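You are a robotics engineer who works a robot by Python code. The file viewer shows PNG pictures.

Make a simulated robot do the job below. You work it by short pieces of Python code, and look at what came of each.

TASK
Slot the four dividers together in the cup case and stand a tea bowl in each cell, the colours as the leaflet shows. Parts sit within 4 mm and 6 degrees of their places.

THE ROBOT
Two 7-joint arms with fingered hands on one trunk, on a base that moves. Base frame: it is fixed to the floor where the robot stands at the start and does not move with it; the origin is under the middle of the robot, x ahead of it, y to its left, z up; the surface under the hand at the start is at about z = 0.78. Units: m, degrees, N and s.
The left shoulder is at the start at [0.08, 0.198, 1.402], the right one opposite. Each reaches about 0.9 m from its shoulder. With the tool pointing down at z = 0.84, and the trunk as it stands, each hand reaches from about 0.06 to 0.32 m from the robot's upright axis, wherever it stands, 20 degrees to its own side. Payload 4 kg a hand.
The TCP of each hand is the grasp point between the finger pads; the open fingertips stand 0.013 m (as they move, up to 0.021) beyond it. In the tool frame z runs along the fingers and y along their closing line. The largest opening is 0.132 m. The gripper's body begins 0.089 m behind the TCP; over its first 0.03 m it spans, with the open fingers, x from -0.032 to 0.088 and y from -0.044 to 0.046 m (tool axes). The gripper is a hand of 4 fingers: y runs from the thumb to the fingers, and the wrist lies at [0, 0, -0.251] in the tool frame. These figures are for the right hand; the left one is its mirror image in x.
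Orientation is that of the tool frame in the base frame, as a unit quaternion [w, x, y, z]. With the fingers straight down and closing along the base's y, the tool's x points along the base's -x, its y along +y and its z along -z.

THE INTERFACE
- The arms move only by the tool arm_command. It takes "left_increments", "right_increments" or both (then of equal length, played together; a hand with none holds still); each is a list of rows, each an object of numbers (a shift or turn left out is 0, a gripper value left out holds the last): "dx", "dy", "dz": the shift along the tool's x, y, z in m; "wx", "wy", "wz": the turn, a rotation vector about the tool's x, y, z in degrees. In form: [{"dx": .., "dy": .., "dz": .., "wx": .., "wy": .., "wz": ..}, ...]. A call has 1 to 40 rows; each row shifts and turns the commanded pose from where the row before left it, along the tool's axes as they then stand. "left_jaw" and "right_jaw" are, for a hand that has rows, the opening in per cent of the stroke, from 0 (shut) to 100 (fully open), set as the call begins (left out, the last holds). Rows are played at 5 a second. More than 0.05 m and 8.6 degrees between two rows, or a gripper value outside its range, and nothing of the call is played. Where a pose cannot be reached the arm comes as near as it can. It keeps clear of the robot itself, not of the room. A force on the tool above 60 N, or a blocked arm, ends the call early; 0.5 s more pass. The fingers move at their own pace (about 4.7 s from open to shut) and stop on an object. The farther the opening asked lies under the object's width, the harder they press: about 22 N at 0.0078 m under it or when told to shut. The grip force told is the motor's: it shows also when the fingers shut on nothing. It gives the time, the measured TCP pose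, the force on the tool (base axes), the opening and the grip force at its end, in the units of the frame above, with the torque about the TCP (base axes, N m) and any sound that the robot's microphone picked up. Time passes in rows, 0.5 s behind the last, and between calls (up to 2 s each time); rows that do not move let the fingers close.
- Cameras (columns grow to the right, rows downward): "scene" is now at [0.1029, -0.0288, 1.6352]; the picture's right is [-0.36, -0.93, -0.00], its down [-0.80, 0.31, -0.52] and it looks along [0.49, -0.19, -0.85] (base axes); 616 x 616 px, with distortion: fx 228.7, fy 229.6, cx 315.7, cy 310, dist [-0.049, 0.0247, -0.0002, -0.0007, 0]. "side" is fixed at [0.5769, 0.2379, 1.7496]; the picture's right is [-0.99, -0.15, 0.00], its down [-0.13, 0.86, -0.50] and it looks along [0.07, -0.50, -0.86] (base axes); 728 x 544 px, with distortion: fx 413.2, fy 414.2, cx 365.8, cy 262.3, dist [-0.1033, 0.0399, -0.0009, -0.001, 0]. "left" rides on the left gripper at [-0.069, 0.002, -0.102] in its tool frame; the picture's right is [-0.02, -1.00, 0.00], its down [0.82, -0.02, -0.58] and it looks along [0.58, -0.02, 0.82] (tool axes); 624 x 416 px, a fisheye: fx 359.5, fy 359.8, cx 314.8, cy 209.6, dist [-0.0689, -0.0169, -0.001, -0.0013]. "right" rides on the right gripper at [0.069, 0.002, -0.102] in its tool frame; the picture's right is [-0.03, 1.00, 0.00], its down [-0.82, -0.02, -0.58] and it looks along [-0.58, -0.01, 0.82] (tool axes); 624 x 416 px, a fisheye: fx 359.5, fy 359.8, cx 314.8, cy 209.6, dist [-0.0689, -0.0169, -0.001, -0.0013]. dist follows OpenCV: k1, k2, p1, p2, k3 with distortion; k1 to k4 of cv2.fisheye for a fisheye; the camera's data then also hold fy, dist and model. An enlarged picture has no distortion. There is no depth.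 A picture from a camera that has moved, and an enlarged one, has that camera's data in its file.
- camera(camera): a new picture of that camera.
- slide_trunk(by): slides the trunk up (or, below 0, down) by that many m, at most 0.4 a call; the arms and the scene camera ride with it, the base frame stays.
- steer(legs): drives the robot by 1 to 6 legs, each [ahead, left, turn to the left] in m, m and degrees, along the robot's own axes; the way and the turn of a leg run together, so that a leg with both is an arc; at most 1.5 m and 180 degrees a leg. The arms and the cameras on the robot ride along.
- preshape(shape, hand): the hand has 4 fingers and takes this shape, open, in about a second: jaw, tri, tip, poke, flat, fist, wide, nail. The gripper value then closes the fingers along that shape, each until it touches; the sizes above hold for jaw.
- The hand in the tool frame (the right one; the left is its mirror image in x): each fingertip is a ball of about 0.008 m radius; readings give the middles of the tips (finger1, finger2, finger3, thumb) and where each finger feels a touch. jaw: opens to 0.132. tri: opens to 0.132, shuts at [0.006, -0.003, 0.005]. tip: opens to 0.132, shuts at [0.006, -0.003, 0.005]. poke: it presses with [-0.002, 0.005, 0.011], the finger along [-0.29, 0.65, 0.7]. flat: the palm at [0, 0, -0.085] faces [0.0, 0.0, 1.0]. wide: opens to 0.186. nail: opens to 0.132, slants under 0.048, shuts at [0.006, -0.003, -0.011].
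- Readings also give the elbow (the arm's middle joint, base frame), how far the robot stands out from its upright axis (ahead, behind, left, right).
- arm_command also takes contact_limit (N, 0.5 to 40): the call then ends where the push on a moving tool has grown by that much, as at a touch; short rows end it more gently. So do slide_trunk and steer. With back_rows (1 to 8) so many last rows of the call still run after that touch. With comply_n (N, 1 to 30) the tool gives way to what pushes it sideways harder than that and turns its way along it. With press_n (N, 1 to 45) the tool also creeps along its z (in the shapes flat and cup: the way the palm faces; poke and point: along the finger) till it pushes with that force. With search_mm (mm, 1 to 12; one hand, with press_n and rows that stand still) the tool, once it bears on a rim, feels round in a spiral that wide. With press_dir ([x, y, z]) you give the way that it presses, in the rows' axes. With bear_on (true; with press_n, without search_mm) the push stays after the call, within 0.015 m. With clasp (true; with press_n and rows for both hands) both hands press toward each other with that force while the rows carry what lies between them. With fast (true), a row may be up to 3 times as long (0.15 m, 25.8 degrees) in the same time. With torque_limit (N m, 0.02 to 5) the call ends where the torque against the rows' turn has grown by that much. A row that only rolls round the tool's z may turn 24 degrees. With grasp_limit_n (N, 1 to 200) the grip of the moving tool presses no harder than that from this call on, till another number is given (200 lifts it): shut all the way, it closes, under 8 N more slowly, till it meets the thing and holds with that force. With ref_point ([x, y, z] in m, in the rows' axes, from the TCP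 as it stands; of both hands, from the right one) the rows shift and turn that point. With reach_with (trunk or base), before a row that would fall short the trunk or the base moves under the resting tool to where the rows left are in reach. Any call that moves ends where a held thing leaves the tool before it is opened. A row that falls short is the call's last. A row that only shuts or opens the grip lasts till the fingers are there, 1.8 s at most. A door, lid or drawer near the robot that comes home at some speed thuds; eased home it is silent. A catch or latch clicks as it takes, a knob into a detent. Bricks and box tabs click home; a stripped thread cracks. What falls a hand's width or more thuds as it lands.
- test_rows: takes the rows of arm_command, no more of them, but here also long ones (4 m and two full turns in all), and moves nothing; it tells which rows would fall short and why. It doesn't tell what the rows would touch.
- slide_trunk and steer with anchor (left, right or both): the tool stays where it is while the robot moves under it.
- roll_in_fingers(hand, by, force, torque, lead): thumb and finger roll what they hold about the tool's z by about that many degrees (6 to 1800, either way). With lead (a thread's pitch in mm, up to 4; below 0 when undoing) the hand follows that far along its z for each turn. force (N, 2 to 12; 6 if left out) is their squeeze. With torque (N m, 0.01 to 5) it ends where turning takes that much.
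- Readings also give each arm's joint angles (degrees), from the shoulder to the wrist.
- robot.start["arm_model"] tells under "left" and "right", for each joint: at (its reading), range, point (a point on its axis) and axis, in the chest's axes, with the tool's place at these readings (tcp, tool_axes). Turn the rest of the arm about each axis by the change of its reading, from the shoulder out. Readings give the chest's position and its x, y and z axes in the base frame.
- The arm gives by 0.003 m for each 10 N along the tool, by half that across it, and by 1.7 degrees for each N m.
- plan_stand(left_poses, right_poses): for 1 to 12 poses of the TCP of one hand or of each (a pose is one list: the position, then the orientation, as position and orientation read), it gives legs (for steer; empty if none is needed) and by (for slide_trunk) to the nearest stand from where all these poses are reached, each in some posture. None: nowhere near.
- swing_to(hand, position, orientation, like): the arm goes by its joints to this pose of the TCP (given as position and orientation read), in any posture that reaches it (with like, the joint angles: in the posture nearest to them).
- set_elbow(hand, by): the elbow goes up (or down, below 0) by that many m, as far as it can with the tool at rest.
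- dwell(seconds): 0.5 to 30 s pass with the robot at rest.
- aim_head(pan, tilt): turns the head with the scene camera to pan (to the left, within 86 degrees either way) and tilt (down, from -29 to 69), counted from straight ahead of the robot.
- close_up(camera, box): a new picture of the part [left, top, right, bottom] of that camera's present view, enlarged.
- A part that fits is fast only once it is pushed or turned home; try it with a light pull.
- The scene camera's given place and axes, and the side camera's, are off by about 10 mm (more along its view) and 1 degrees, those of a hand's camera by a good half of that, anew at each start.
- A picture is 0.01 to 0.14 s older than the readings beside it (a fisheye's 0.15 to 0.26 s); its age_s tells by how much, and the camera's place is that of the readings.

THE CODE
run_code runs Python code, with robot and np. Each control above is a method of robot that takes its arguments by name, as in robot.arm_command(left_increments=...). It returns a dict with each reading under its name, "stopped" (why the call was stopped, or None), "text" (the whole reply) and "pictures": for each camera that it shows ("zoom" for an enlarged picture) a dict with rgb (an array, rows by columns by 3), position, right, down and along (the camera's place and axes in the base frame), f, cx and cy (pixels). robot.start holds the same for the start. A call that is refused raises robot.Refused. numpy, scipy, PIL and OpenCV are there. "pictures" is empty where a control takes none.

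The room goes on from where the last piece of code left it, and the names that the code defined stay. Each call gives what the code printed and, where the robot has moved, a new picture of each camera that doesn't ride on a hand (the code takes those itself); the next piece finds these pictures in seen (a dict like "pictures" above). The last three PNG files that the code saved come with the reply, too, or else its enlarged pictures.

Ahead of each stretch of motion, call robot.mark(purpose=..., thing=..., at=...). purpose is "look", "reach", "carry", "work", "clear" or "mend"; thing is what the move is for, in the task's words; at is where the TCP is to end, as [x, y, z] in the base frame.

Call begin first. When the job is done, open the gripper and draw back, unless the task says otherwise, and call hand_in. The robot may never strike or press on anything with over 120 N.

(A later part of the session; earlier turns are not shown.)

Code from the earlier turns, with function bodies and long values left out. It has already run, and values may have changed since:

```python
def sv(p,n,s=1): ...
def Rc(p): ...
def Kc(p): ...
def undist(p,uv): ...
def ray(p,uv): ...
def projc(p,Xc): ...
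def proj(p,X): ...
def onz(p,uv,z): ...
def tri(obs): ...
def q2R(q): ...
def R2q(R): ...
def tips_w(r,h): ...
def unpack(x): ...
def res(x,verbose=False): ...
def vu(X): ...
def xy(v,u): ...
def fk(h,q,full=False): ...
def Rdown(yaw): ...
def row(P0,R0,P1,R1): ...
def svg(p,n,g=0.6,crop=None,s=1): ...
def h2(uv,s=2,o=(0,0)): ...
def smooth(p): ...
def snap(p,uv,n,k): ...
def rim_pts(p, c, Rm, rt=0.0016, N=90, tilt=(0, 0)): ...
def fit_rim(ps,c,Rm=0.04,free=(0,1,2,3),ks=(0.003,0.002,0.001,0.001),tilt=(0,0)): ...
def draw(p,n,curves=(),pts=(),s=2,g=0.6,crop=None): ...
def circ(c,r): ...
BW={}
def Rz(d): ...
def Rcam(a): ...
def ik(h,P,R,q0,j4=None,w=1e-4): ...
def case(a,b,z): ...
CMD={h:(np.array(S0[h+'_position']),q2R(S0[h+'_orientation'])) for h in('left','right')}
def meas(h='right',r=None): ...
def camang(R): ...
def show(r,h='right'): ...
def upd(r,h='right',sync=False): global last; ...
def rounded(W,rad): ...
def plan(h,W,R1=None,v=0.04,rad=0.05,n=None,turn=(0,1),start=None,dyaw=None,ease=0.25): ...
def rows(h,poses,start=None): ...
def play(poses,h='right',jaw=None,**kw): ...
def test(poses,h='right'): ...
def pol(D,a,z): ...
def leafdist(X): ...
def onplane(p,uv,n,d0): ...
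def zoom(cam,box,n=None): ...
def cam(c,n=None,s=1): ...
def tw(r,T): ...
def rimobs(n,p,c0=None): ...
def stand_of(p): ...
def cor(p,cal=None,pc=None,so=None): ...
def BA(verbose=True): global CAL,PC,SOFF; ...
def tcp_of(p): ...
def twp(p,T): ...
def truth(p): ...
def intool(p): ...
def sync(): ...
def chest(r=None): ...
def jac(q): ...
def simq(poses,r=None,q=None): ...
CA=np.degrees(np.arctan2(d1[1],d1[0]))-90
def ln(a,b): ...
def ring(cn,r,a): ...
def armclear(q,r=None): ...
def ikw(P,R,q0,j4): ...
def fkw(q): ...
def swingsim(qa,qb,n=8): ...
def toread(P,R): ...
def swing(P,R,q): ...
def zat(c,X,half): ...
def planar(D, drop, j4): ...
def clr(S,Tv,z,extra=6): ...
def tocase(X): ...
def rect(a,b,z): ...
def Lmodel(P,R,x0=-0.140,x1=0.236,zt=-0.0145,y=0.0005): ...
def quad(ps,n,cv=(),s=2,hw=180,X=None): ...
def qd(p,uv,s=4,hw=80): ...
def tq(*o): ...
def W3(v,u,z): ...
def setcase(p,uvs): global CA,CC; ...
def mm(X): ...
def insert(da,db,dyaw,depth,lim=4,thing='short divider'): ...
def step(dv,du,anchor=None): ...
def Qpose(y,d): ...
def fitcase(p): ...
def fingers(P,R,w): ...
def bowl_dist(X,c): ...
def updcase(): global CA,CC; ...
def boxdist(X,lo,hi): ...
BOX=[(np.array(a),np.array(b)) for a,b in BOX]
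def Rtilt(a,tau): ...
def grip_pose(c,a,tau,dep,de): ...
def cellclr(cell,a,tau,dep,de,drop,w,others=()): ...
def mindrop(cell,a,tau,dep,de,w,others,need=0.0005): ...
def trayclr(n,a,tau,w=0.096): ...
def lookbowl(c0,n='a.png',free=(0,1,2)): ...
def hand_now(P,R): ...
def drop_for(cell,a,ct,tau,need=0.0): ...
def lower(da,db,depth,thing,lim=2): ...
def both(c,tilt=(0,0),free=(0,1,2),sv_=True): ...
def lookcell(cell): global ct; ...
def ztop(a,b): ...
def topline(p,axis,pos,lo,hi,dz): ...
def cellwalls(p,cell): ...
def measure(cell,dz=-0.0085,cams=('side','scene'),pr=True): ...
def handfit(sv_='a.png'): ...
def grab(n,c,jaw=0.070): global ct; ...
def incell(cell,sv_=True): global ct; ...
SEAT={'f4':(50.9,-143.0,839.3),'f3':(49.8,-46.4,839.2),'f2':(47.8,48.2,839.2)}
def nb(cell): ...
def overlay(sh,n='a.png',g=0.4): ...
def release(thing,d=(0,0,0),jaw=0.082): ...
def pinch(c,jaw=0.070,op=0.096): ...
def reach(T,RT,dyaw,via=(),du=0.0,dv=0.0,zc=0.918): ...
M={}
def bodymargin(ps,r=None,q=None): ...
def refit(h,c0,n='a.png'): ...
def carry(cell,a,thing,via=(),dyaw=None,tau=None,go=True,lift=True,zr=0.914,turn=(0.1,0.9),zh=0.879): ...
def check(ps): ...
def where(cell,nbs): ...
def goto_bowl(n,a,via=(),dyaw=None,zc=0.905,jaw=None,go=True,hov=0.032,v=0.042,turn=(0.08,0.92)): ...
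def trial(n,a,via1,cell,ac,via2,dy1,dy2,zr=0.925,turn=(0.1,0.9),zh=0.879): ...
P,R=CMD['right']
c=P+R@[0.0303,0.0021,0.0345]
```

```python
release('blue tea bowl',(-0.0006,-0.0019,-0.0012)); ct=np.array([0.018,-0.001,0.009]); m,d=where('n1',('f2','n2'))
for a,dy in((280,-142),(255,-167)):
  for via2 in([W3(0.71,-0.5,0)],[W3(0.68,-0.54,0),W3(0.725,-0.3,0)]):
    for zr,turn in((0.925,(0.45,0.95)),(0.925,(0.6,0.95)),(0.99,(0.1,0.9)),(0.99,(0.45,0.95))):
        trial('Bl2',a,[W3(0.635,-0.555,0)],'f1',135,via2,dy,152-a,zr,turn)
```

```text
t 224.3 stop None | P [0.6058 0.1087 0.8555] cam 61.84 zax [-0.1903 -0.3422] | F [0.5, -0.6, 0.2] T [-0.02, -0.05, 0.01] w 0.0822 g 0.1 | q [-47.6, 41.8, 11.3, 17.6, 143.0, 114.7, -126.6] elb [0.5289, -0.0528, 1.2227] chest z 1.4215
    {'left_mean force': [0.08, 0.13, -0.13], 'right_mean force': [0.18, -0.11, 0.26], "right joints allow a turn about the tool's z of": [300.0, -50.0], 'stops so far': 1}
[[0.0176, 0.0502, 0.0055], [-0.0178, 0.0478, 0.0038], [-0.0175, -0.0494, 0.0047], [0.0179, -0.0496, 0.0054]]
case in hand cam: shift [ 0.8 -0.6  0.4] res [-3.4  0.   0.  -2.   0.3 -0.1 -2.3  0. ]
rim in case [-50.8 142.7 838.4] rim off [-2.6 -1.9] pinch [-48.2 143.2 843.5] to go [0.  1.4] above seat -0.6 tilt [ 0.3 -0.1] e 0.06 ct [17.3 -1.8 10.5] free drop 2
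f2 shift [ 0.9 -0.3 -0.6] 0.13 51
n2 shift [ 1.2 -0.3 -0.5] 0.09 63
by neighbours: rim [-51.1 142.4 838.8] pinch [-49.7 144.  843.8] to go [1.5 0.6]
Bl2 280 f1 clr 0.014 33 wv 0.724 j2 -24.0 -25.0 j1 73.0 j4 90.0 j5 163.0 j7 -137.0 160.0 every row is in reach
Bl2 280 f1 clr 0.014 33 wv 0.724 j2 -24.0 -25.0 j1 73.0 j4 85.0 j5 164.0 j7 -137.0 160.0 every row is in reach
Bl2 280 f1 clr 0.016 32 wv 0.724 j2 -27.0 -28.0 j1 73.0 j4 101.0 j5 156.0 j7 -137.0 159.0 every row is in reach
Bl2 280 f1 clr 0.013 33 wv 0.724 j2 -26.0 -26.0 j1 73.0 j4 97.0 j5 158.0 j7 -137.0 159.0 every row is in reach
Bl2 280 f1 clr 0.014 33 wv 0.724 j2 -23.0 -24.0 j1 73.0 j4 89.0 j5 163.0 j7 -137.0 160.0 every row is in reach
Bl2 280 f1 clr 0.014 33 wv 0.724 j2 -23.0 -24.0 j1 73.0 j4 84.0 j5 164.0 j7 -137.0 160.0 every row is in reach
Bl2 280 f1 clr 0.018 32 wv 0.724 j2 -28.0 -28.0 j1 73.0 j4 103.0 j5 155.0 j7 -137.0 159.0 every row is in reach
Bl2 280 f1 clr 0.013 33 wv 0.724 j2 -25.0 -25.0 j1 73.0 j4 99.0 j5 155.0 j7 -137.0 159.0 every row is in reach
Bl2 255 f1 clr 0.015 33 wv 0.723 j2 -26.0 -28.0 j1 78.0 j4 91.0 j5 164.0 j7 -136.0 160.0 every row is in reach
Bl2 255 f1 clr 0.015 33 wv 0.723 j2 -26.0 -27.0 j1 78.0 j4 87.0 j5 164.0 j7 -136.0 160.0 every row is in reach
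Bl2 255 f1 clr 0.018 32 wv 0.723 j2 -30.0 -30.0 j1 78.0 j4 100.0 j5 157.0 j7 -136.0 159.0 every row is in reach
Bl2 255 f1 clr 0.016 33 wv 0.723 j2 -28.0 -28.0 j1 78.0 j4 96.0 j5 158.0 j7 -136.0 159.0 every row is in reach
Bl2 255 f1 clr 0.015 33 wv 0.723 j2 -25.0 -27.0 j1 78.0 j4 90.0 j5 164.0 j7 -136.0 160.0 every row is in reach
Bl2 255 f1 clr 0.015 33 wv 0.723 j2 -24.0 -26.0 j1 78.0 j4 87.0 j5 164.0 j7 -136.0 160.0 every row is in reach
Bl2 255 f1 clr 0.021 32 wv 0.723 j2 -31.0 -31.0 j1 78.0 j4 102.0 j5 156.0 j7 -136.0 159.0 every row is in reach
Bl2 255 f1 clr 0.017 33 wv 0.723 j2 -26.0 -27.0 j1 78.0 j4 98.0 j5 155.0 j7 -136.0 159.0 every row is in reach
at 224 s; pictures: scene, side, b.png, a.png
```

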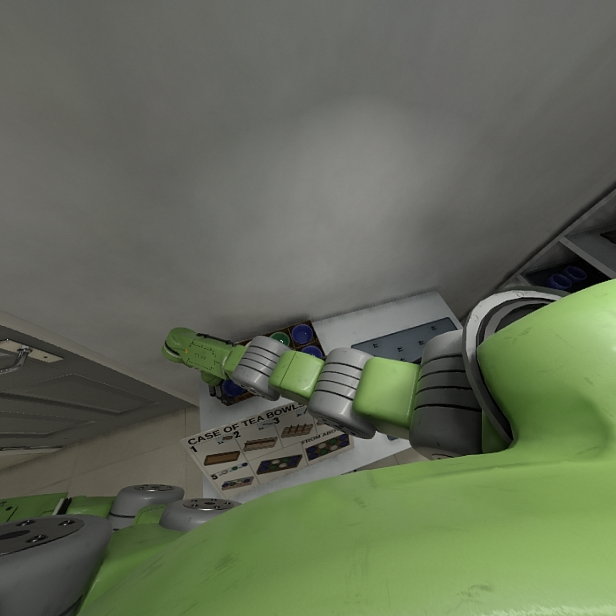

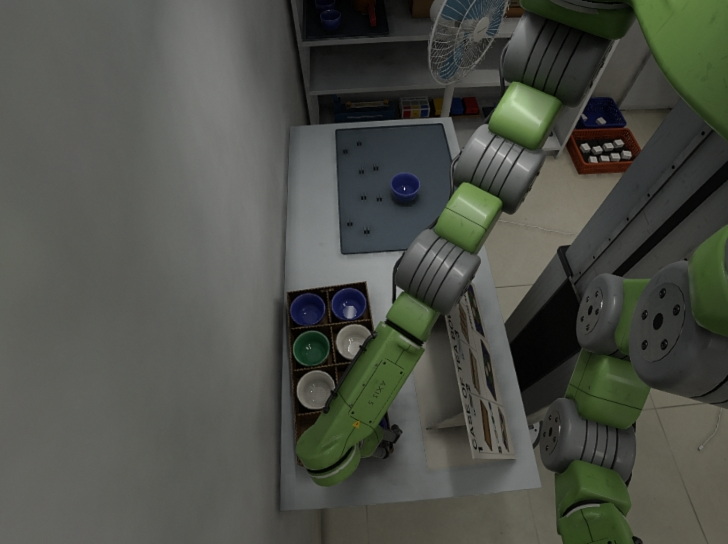

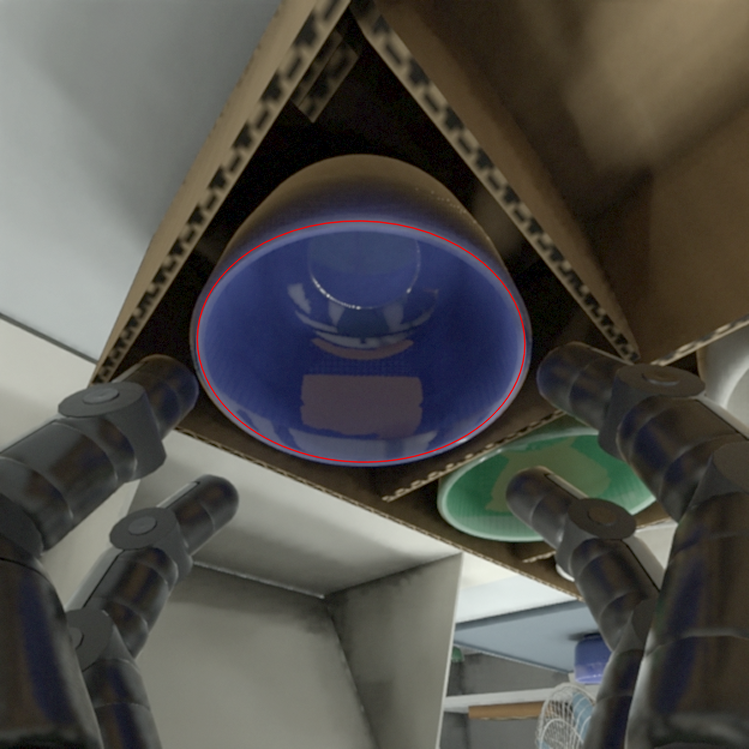

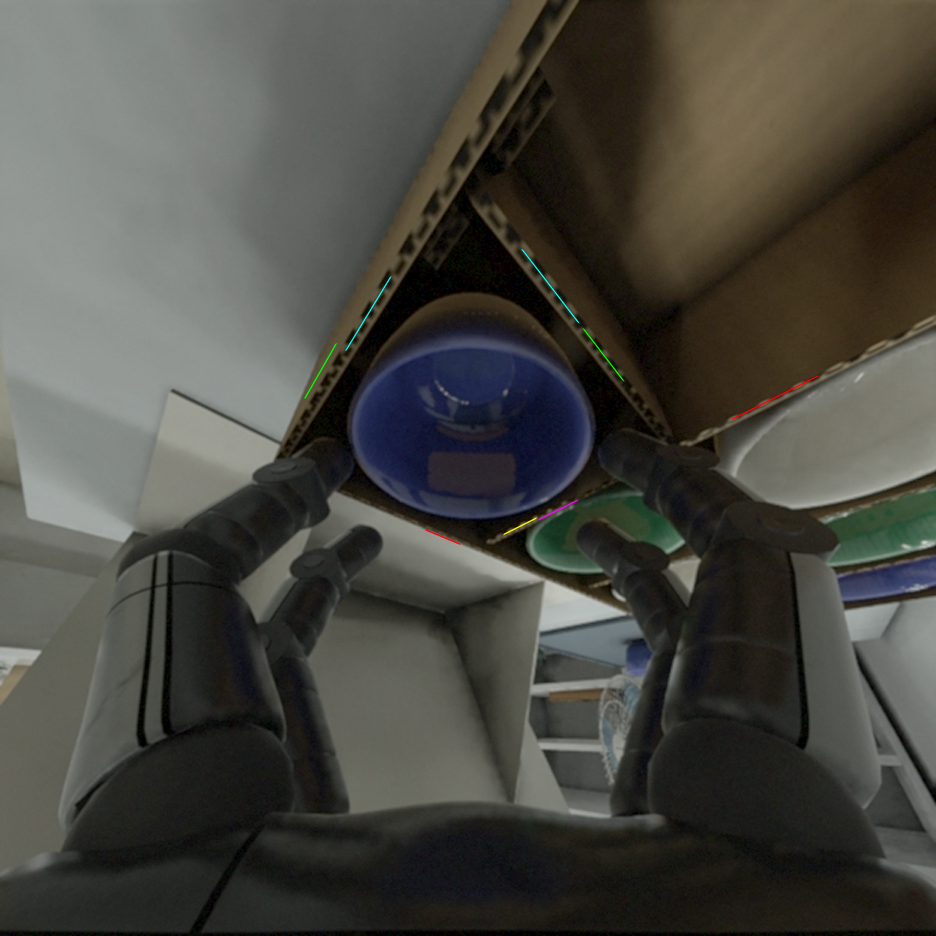

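```python
P,R=CMD['right']; sh=np.array([1.0,-0.3,0.0]); B0=np.array([-51.0,142.5]); B1=np.array([-48.3,144.8]); e=(B1-B0)/np.linalg.norm(B1-B0)
tip=np.array([0.018,0.0498,0.005])
def tipat(ab,z): return case(*((np.r_[ab,z]+sh)/1000))-R@tip
A=tipat(B0+e*24,838.5)
ps=plan('right',[P+[0,0,0.02],np.r_[(A-Rz(CA)@np.r_[e*0.004,0])[:2],P[2]+0.02],A],R,v=0.016,rad=0.012)
for Pp,Rp in ps+[(tipat(B1+e*32,838.5),R)]:
    X=tocase(np.concatenate(fingers(Pp,Rp,0.083)))-sh/1000
    print(round((min(boxdist(X,*b).min() for b in BOX)-0.008)*1000,1),round(bowl_dist(X,np.r_[B0,839]/1000).min()*1000,1),round(bowl_dist(X,np.array(SEAT['n2'])/1000).min()*1000,1),round(leafdist(np.concatenate(fingers(Pp,Rp,0.083))).min(),3))
print(check(ps+[(tipat(B1+e*32,838.5),R)]))
```

```text
4.2 4.1 15.2 0.163
9.3 14.3 27.8 0.154
9.5 15.8 31.5 0.147
16.7 20.6 38.4 0.141
26.3 19.0 45.0 0.137
20.7 8.5 40.5 0.145
16.4 4.7 38.9 0.149
9.1 -5.7 45.9 0.156
8 rows, clr 0.101 wrist v 0.681 q end [ -52.   60.  -12.   18.  149.  107. -118.] right hand would fall short: row 6, 7, 8 (row 6: the arm is stretched; short by 0.015 m and 0.0 degrees; the last pose is in reach with the trunk moved by -0.05 m; with reach_with the robot looks for a place from which the rows are in reach)
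False
at 224 s; pictures: scene, side
```

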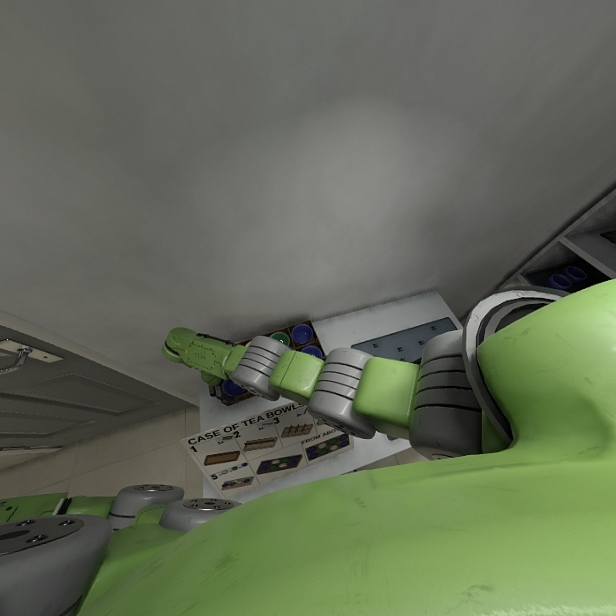

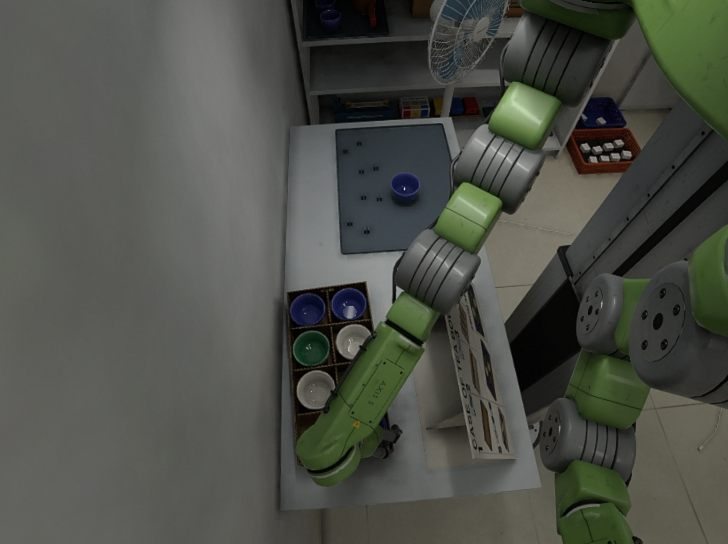

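```python
P,R0=CMD['right']; R=Rtilt(camang(R0),9)
A=tipat(B0+e*25,838.5); A2=tipat(B1+e*31.2,838.5)
ps=plan('right',[P+[0,0,0.018],np.r_[(A-Rz(CA)@np.r_[e*0.004,0])[:2],A[2]+0.025],A],R,v=0.016,rad=0.012,turn=(0.15,0.8))
for Pp,Rp in ps+[(A2,R)]:
    X=tocase(np.concatenate(fingers(Pp,Rp,0.083)))-sh/1000
    print(round((min(boxdist(X,*b).min() for b in BOX)-0.008)*1000,1),round(bowl_dist(X,np.r_[B0,839]/1000).min()*1000,1),round(bowl_dist(X,np.array(SEAT['n2'])/1000).min()*1000,1),round(leafdist(np.concatenate(fingers(Pp,Rp,0.083))).min(),3),min(vu(x[:2])[0] for x in np.concatenate(fingers(Pp,Rp,0.083))).round(3))
ok=check(ps+[(A2,R)])
```

```text
4.1 4.0 15.0 0.163 0.565
7.5 12.8 25.4 0.153 0.56
8.5 14.9 27.6 0.144 0.551
17.0 20.0 33.8 0.136 0.543
26.5 17.8 39.7 0.132 0.535
22.0 7.6 36.8 0.139 0.536
18.8 5.1 35.9 0.143 0.536
12.0 -4.4 41.9 0.149 0.543
8 rows, clr 0.049 wrist v 0.681 q end [ -53.   27.   22.   30.  147.  106. -117.] every row is in reach
at 224 s; pictures: scene, side
```

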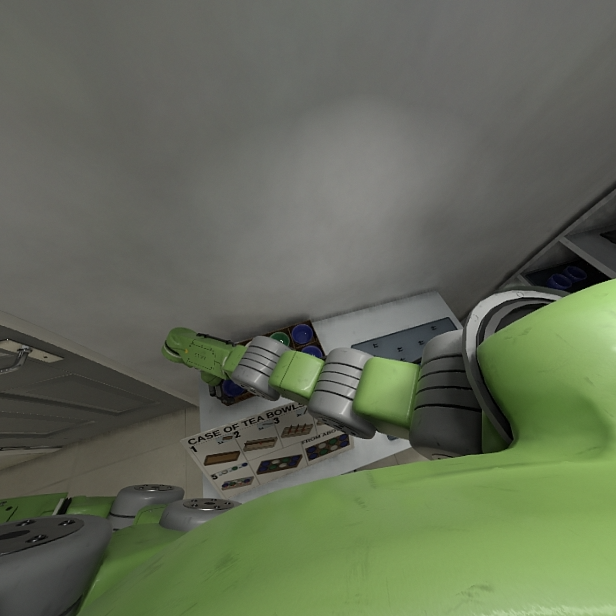

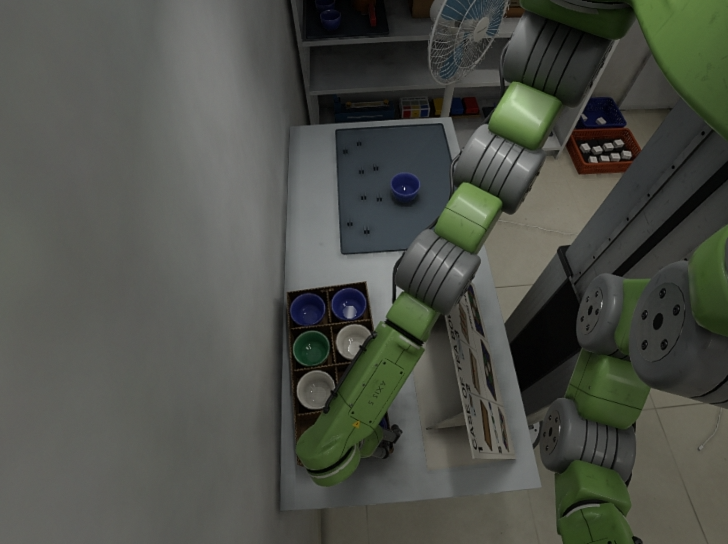

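```python
SEAT['n1']=(-51.0,142.5,839.0)
robot.mark(purpose='mend',thing='blue tea bowl',at=A2.tolist())
r=play(ps); print(r['right_fingertips']); sync(); P,R=CMD['right']
s=[nb(c) for c in('n1','f2','n2')]; print('tip',np.array(mm(P+R@tip)[0])-s[0],'wanted',B0+e*25)
p=zoom('right',[200,0,624,340]); draw(p,'a.png',[circ(case(*((np.array(SEAT['n1'])+s[0])/1000)),0.0405)]+fingers(P,R,0.083),s=1.5)
```

```text
t 226.1 stop None | P [0.5706 0.1486 0.8469] cam 61.67 zax [-0.0762 -0.1407] | F [0.3, -0.5, -0.3] T [0.01, 0.01, 0.0] w 0.0824 g 0.0 | q [-53.5, 22.0, 26.4, 32.4, 146.3, 109.0, -117.6] elb [0.4842, -0.0931, 1.1791] chest z 1.4215
    {"right joints allow a turn about the tool's z of": [290.0, -60.0], 'stops so far': 1}
[[0.0176, 0.0502, 0.0055], [-0.0182, 0.049, 0.0054], [-0.0175, -0.0494, 0.0047], [0.0179, -0.0496, 0.0054]]
n1 shift [ 1.3  0.9 -4.5] 0.14 81
f2 shift [  2.  -36.1 -14.2] 0.2 14
n2 shift [-3.1  5.6  4.7] 0.45 54
tip [-33.4 158.1 842.1] wanted [-31.9689 158.7117]
at 226 s; pictures: scene, side, a.png
```

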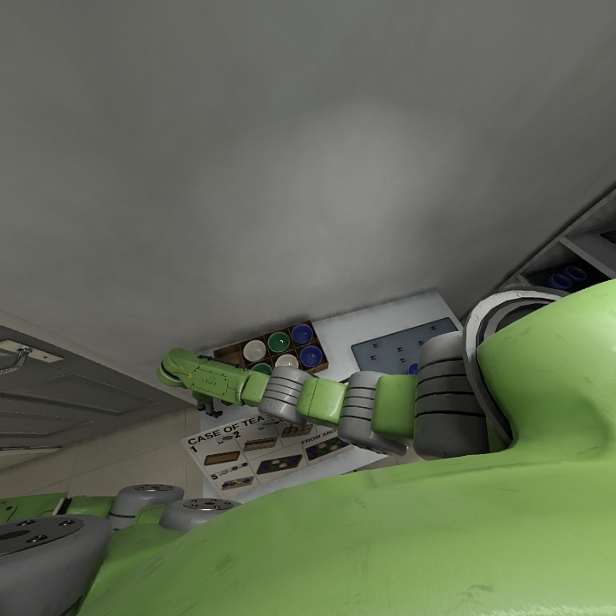

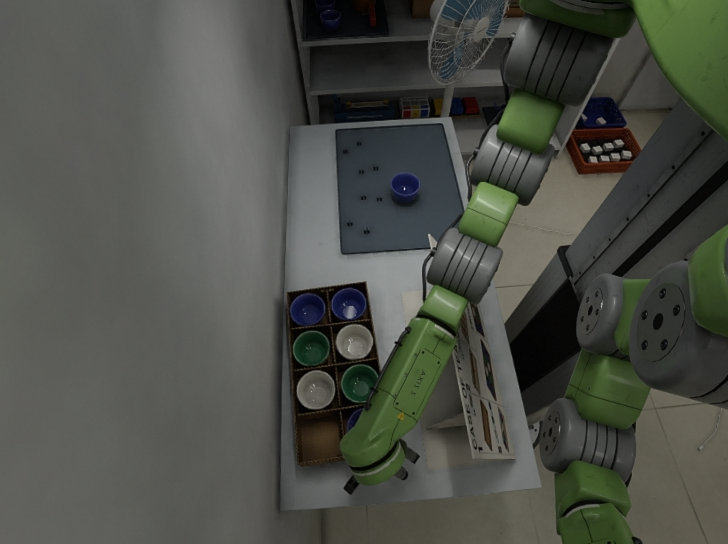

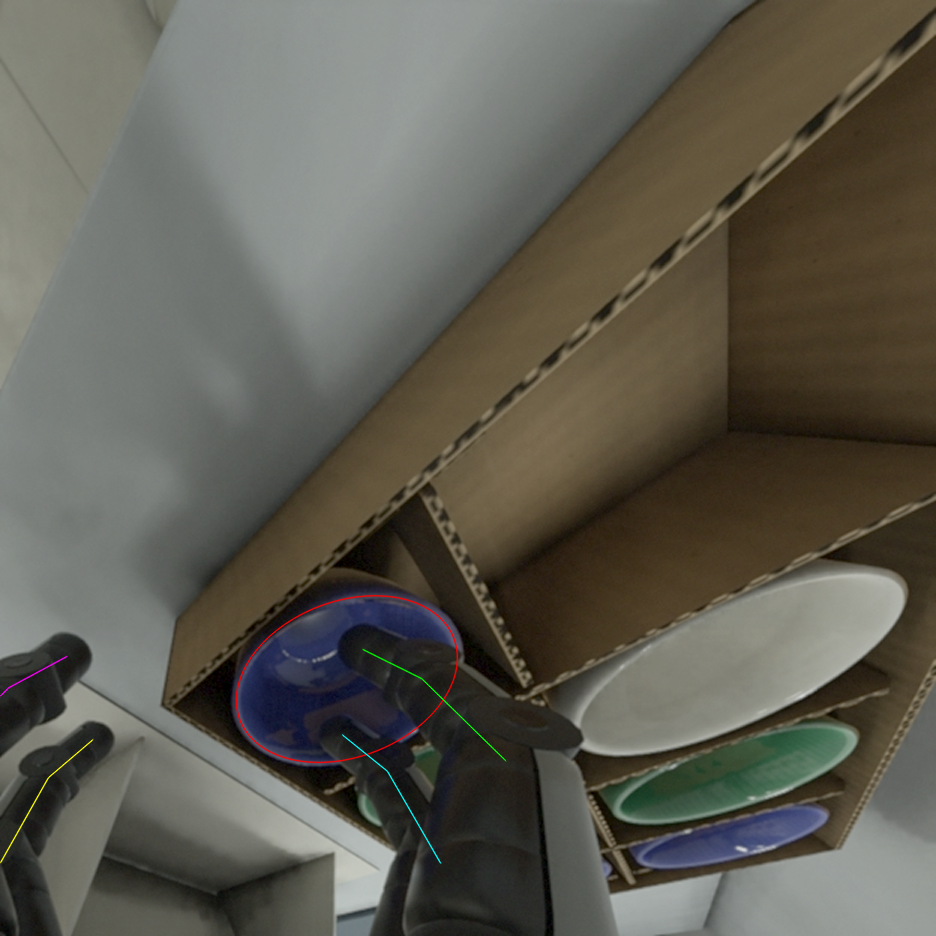

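```python
def nbox(cell,box,free=(0,1,2),n=None,s0=(0,0,0)):
    c=case(*((np.array(SEAT[cell])+s0)/1000)); p=zoom('right',box); yb,e_,k=fit_rim([p],c,0.0405,free=free,ks=(0.003,0.002,0.0015,0.001)); s=np.array(mm(yb[:3])[0])-SEAT[cell]; print(cell,'shift',s.round(1),round(e_,2),k)
    if n: draw(p,n,[circ(yb[:3],0.0405)],s=1.5,g=0.5)
    return s
ct=R.T@(case(-0.05,0.1425,0.839)-P); shw=handfit()
s1=nbox('n1',[310,150,490,330],n='b.png',s0=(1,0,-2)); s2=nbox('f2',[450,130,624,320],n='c.png',s0=(1,0,-2)); print(mm(P+R@tip))
```

```text
case in hand cam: shift [-0.6  4.8  2.9] res [-0.  -0.1  1.  -0.2  0.1  0.4 -0.1 -0.1]
n1 shift [ 2.3  2.8 -3.1] 0.07 33
f2 shift [-4.7 28.9 11.5] 0.26 29
[[-32.1, 159.0, 837.6]]
at 226 s; pictures: a.png, b.png, c.png
```

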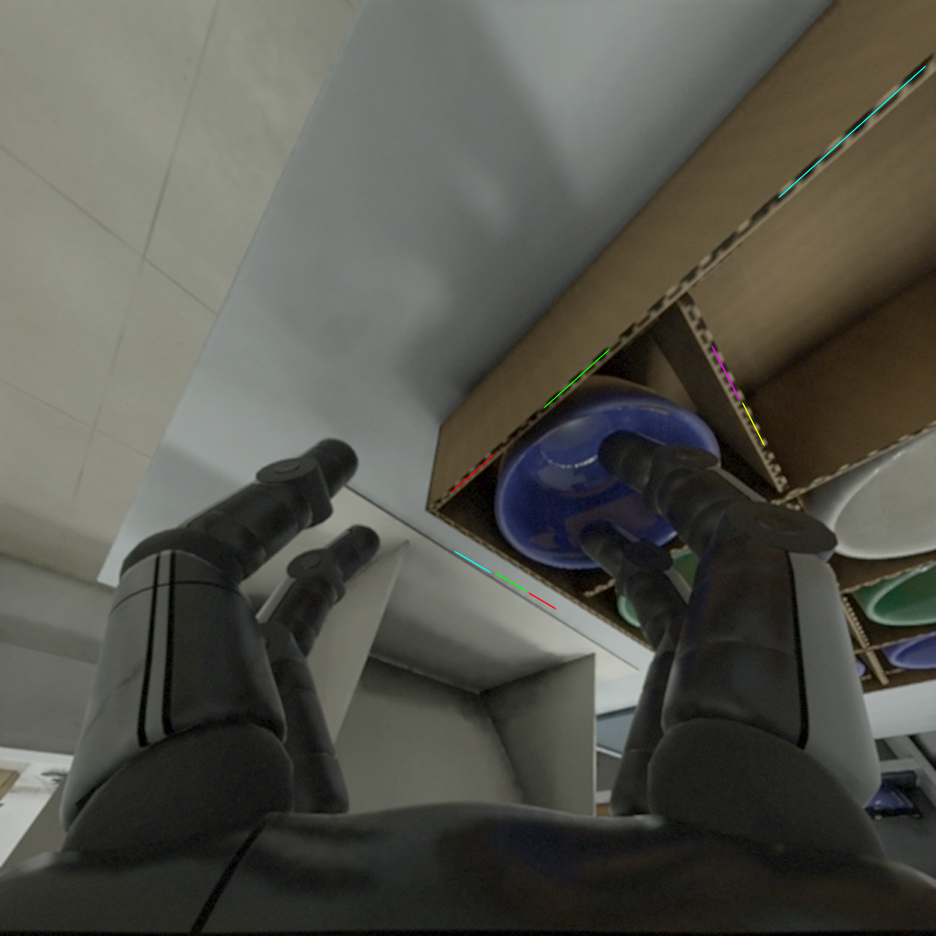

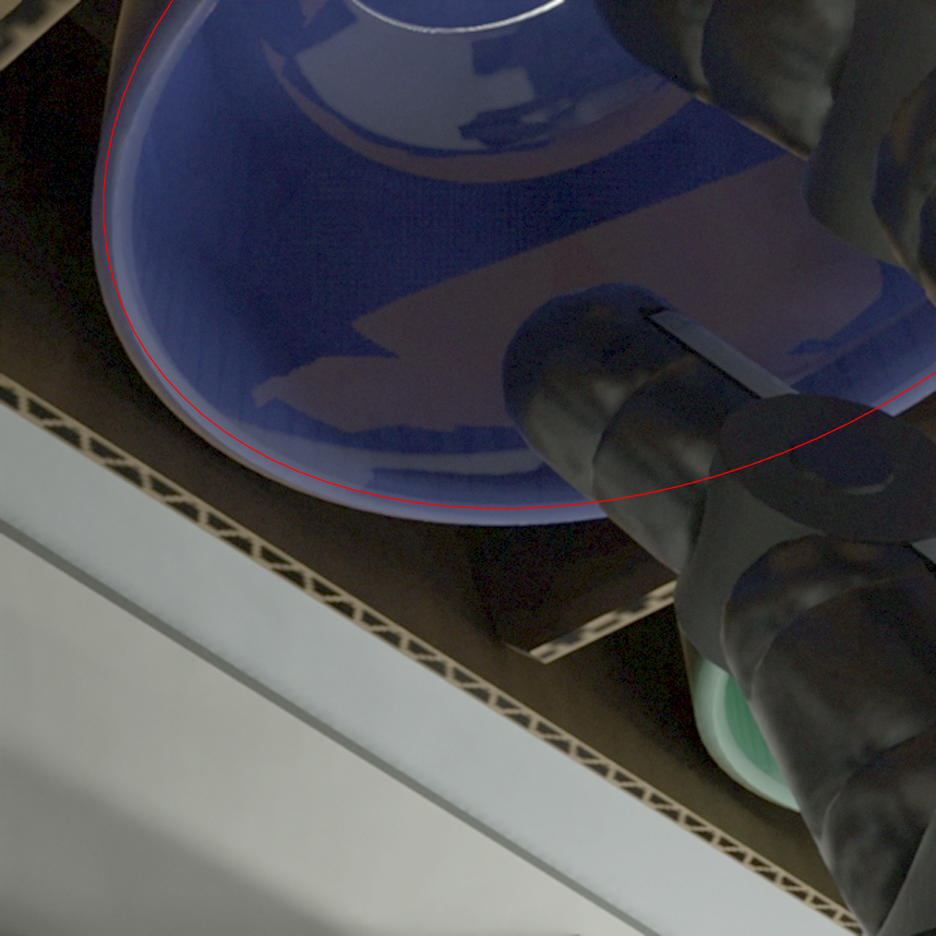

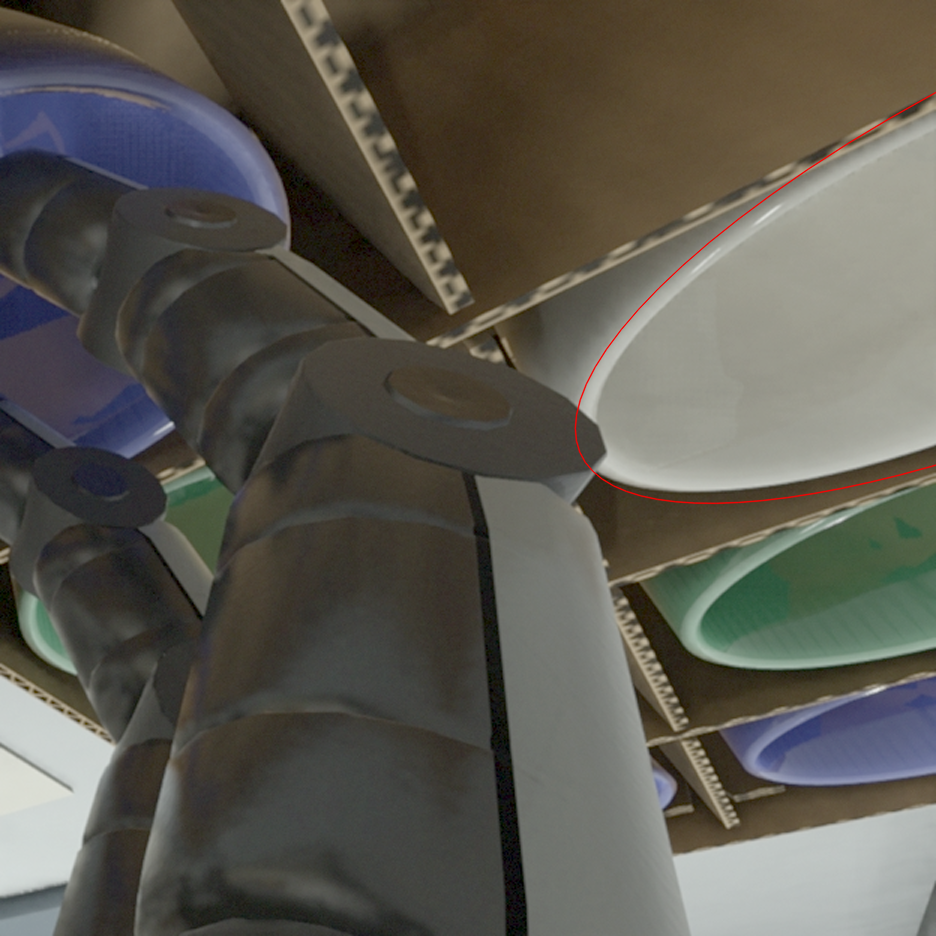

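```python
s1=nbox('n1',[310,110,500,280],n='b.png',s0=s1); print(np.array(mm(P+R@tip)[0])-s1); overlay(s1+[0,0,0.5])
```

```text
n1 shift [ 1.1  0.7 -4.8] 0.11 63
[-33.2 158.3 842.4]
at 226 s; pictures: b.png, a.png
```

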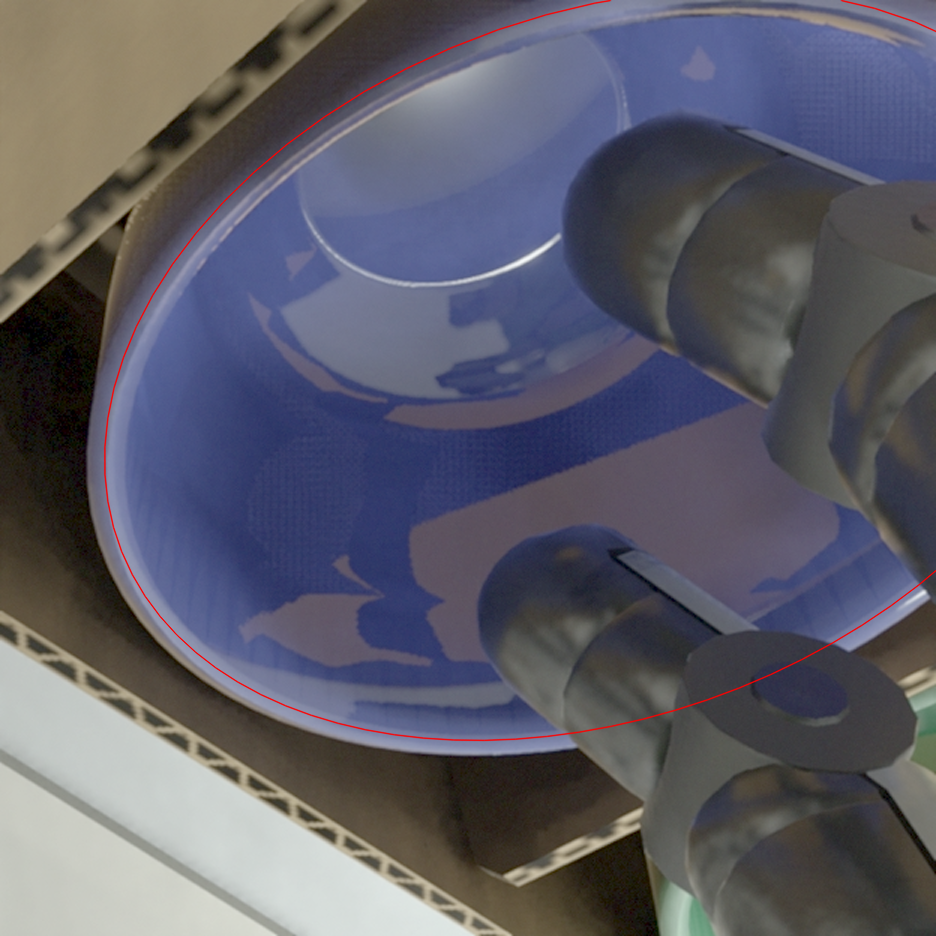

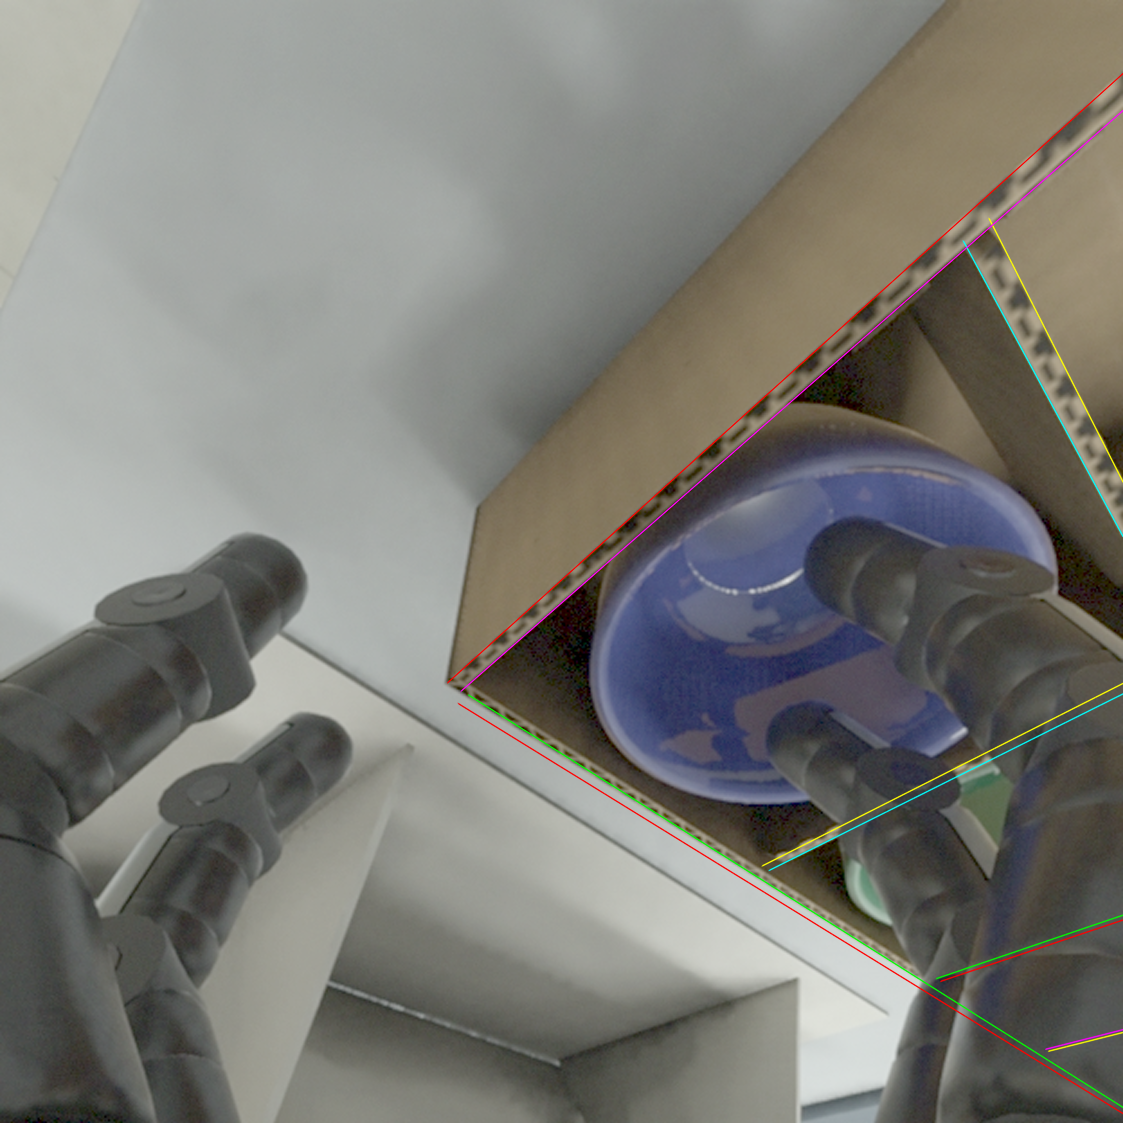

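```python
t0=np.array([-33.4,158.0,842.0]); B1=np.array([-48.3,145.0]); e=(B1-B0)/np.linalg.norm(B1-B0); t1=np.r_[B1+e*30.9,838.2]; dl=(t1-t0)/1000; print(dl)
ps=[(P+Rz(CA)@(dl*k),R) for k in([.25,.25,.7],[.55,.55,1],[.75,.75,1],[.9,.9,1],[1,1,1])]
if check(ps):
    r=play(ps,contact_limit=4); print(r['right_fingertips']); sync(); P,R=CMD['right']
    s1=nbox('n1',[300,125,510,300],n='b.png',s0=(3.5,3,-4)); print(np.array(mm(P+R@tip)[0])-s1); overlay([1.1,0.7,-4.3])
    p=zat('side',case(-0.048,0.13,0.83),50); draw(p,'c.png',[circ(case(-0.051,0.1416,0.839),0.0405),circ(case(-0.0483,0.1441,0.839),0.0405)],s=1.5)
```

```text
[ 0.0078  0.008  -0.0038]
5 rows, clr 0.05 wrist v 0.623 q end [ -53.   28.   21.   29.  148.  105. -116.] every row is in reach
t 227.5 stop None | P [0.5754 0.1593 0.8424] cam 61.67 zax [-0.0745 -0.1397] | F [-0.4, -0.7, 0.0] T [0.0, 0.0, -0.02] w 0.0815 g 0.1 | q [-53.4, 27.3, 21.8, 29.4, 147.9, 105.7, -116.1] elb [0.4917, -0.0819, 1.1877] chest z 1.4215
    {'right_touch': [[0.026, 0.0495, 0.0047], None, None, None], "right joints allow a turn about the tool's z of": [290.0, -60.0], 'stops so far': 1}
[[0.0184, 0.0483, 0.0049], [-0.0182, 0.049, 0.0054], [-0.0175, -0.0494, 0.0047], [0.0179, -0.0496, 0.0054]]
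n1 shift [ 2.4  1.9 -5.4] 0.24 64
[-28.5 165.4 840.3]
at 227 s; pictures: scene, side, b.png, a.png, c.png
```

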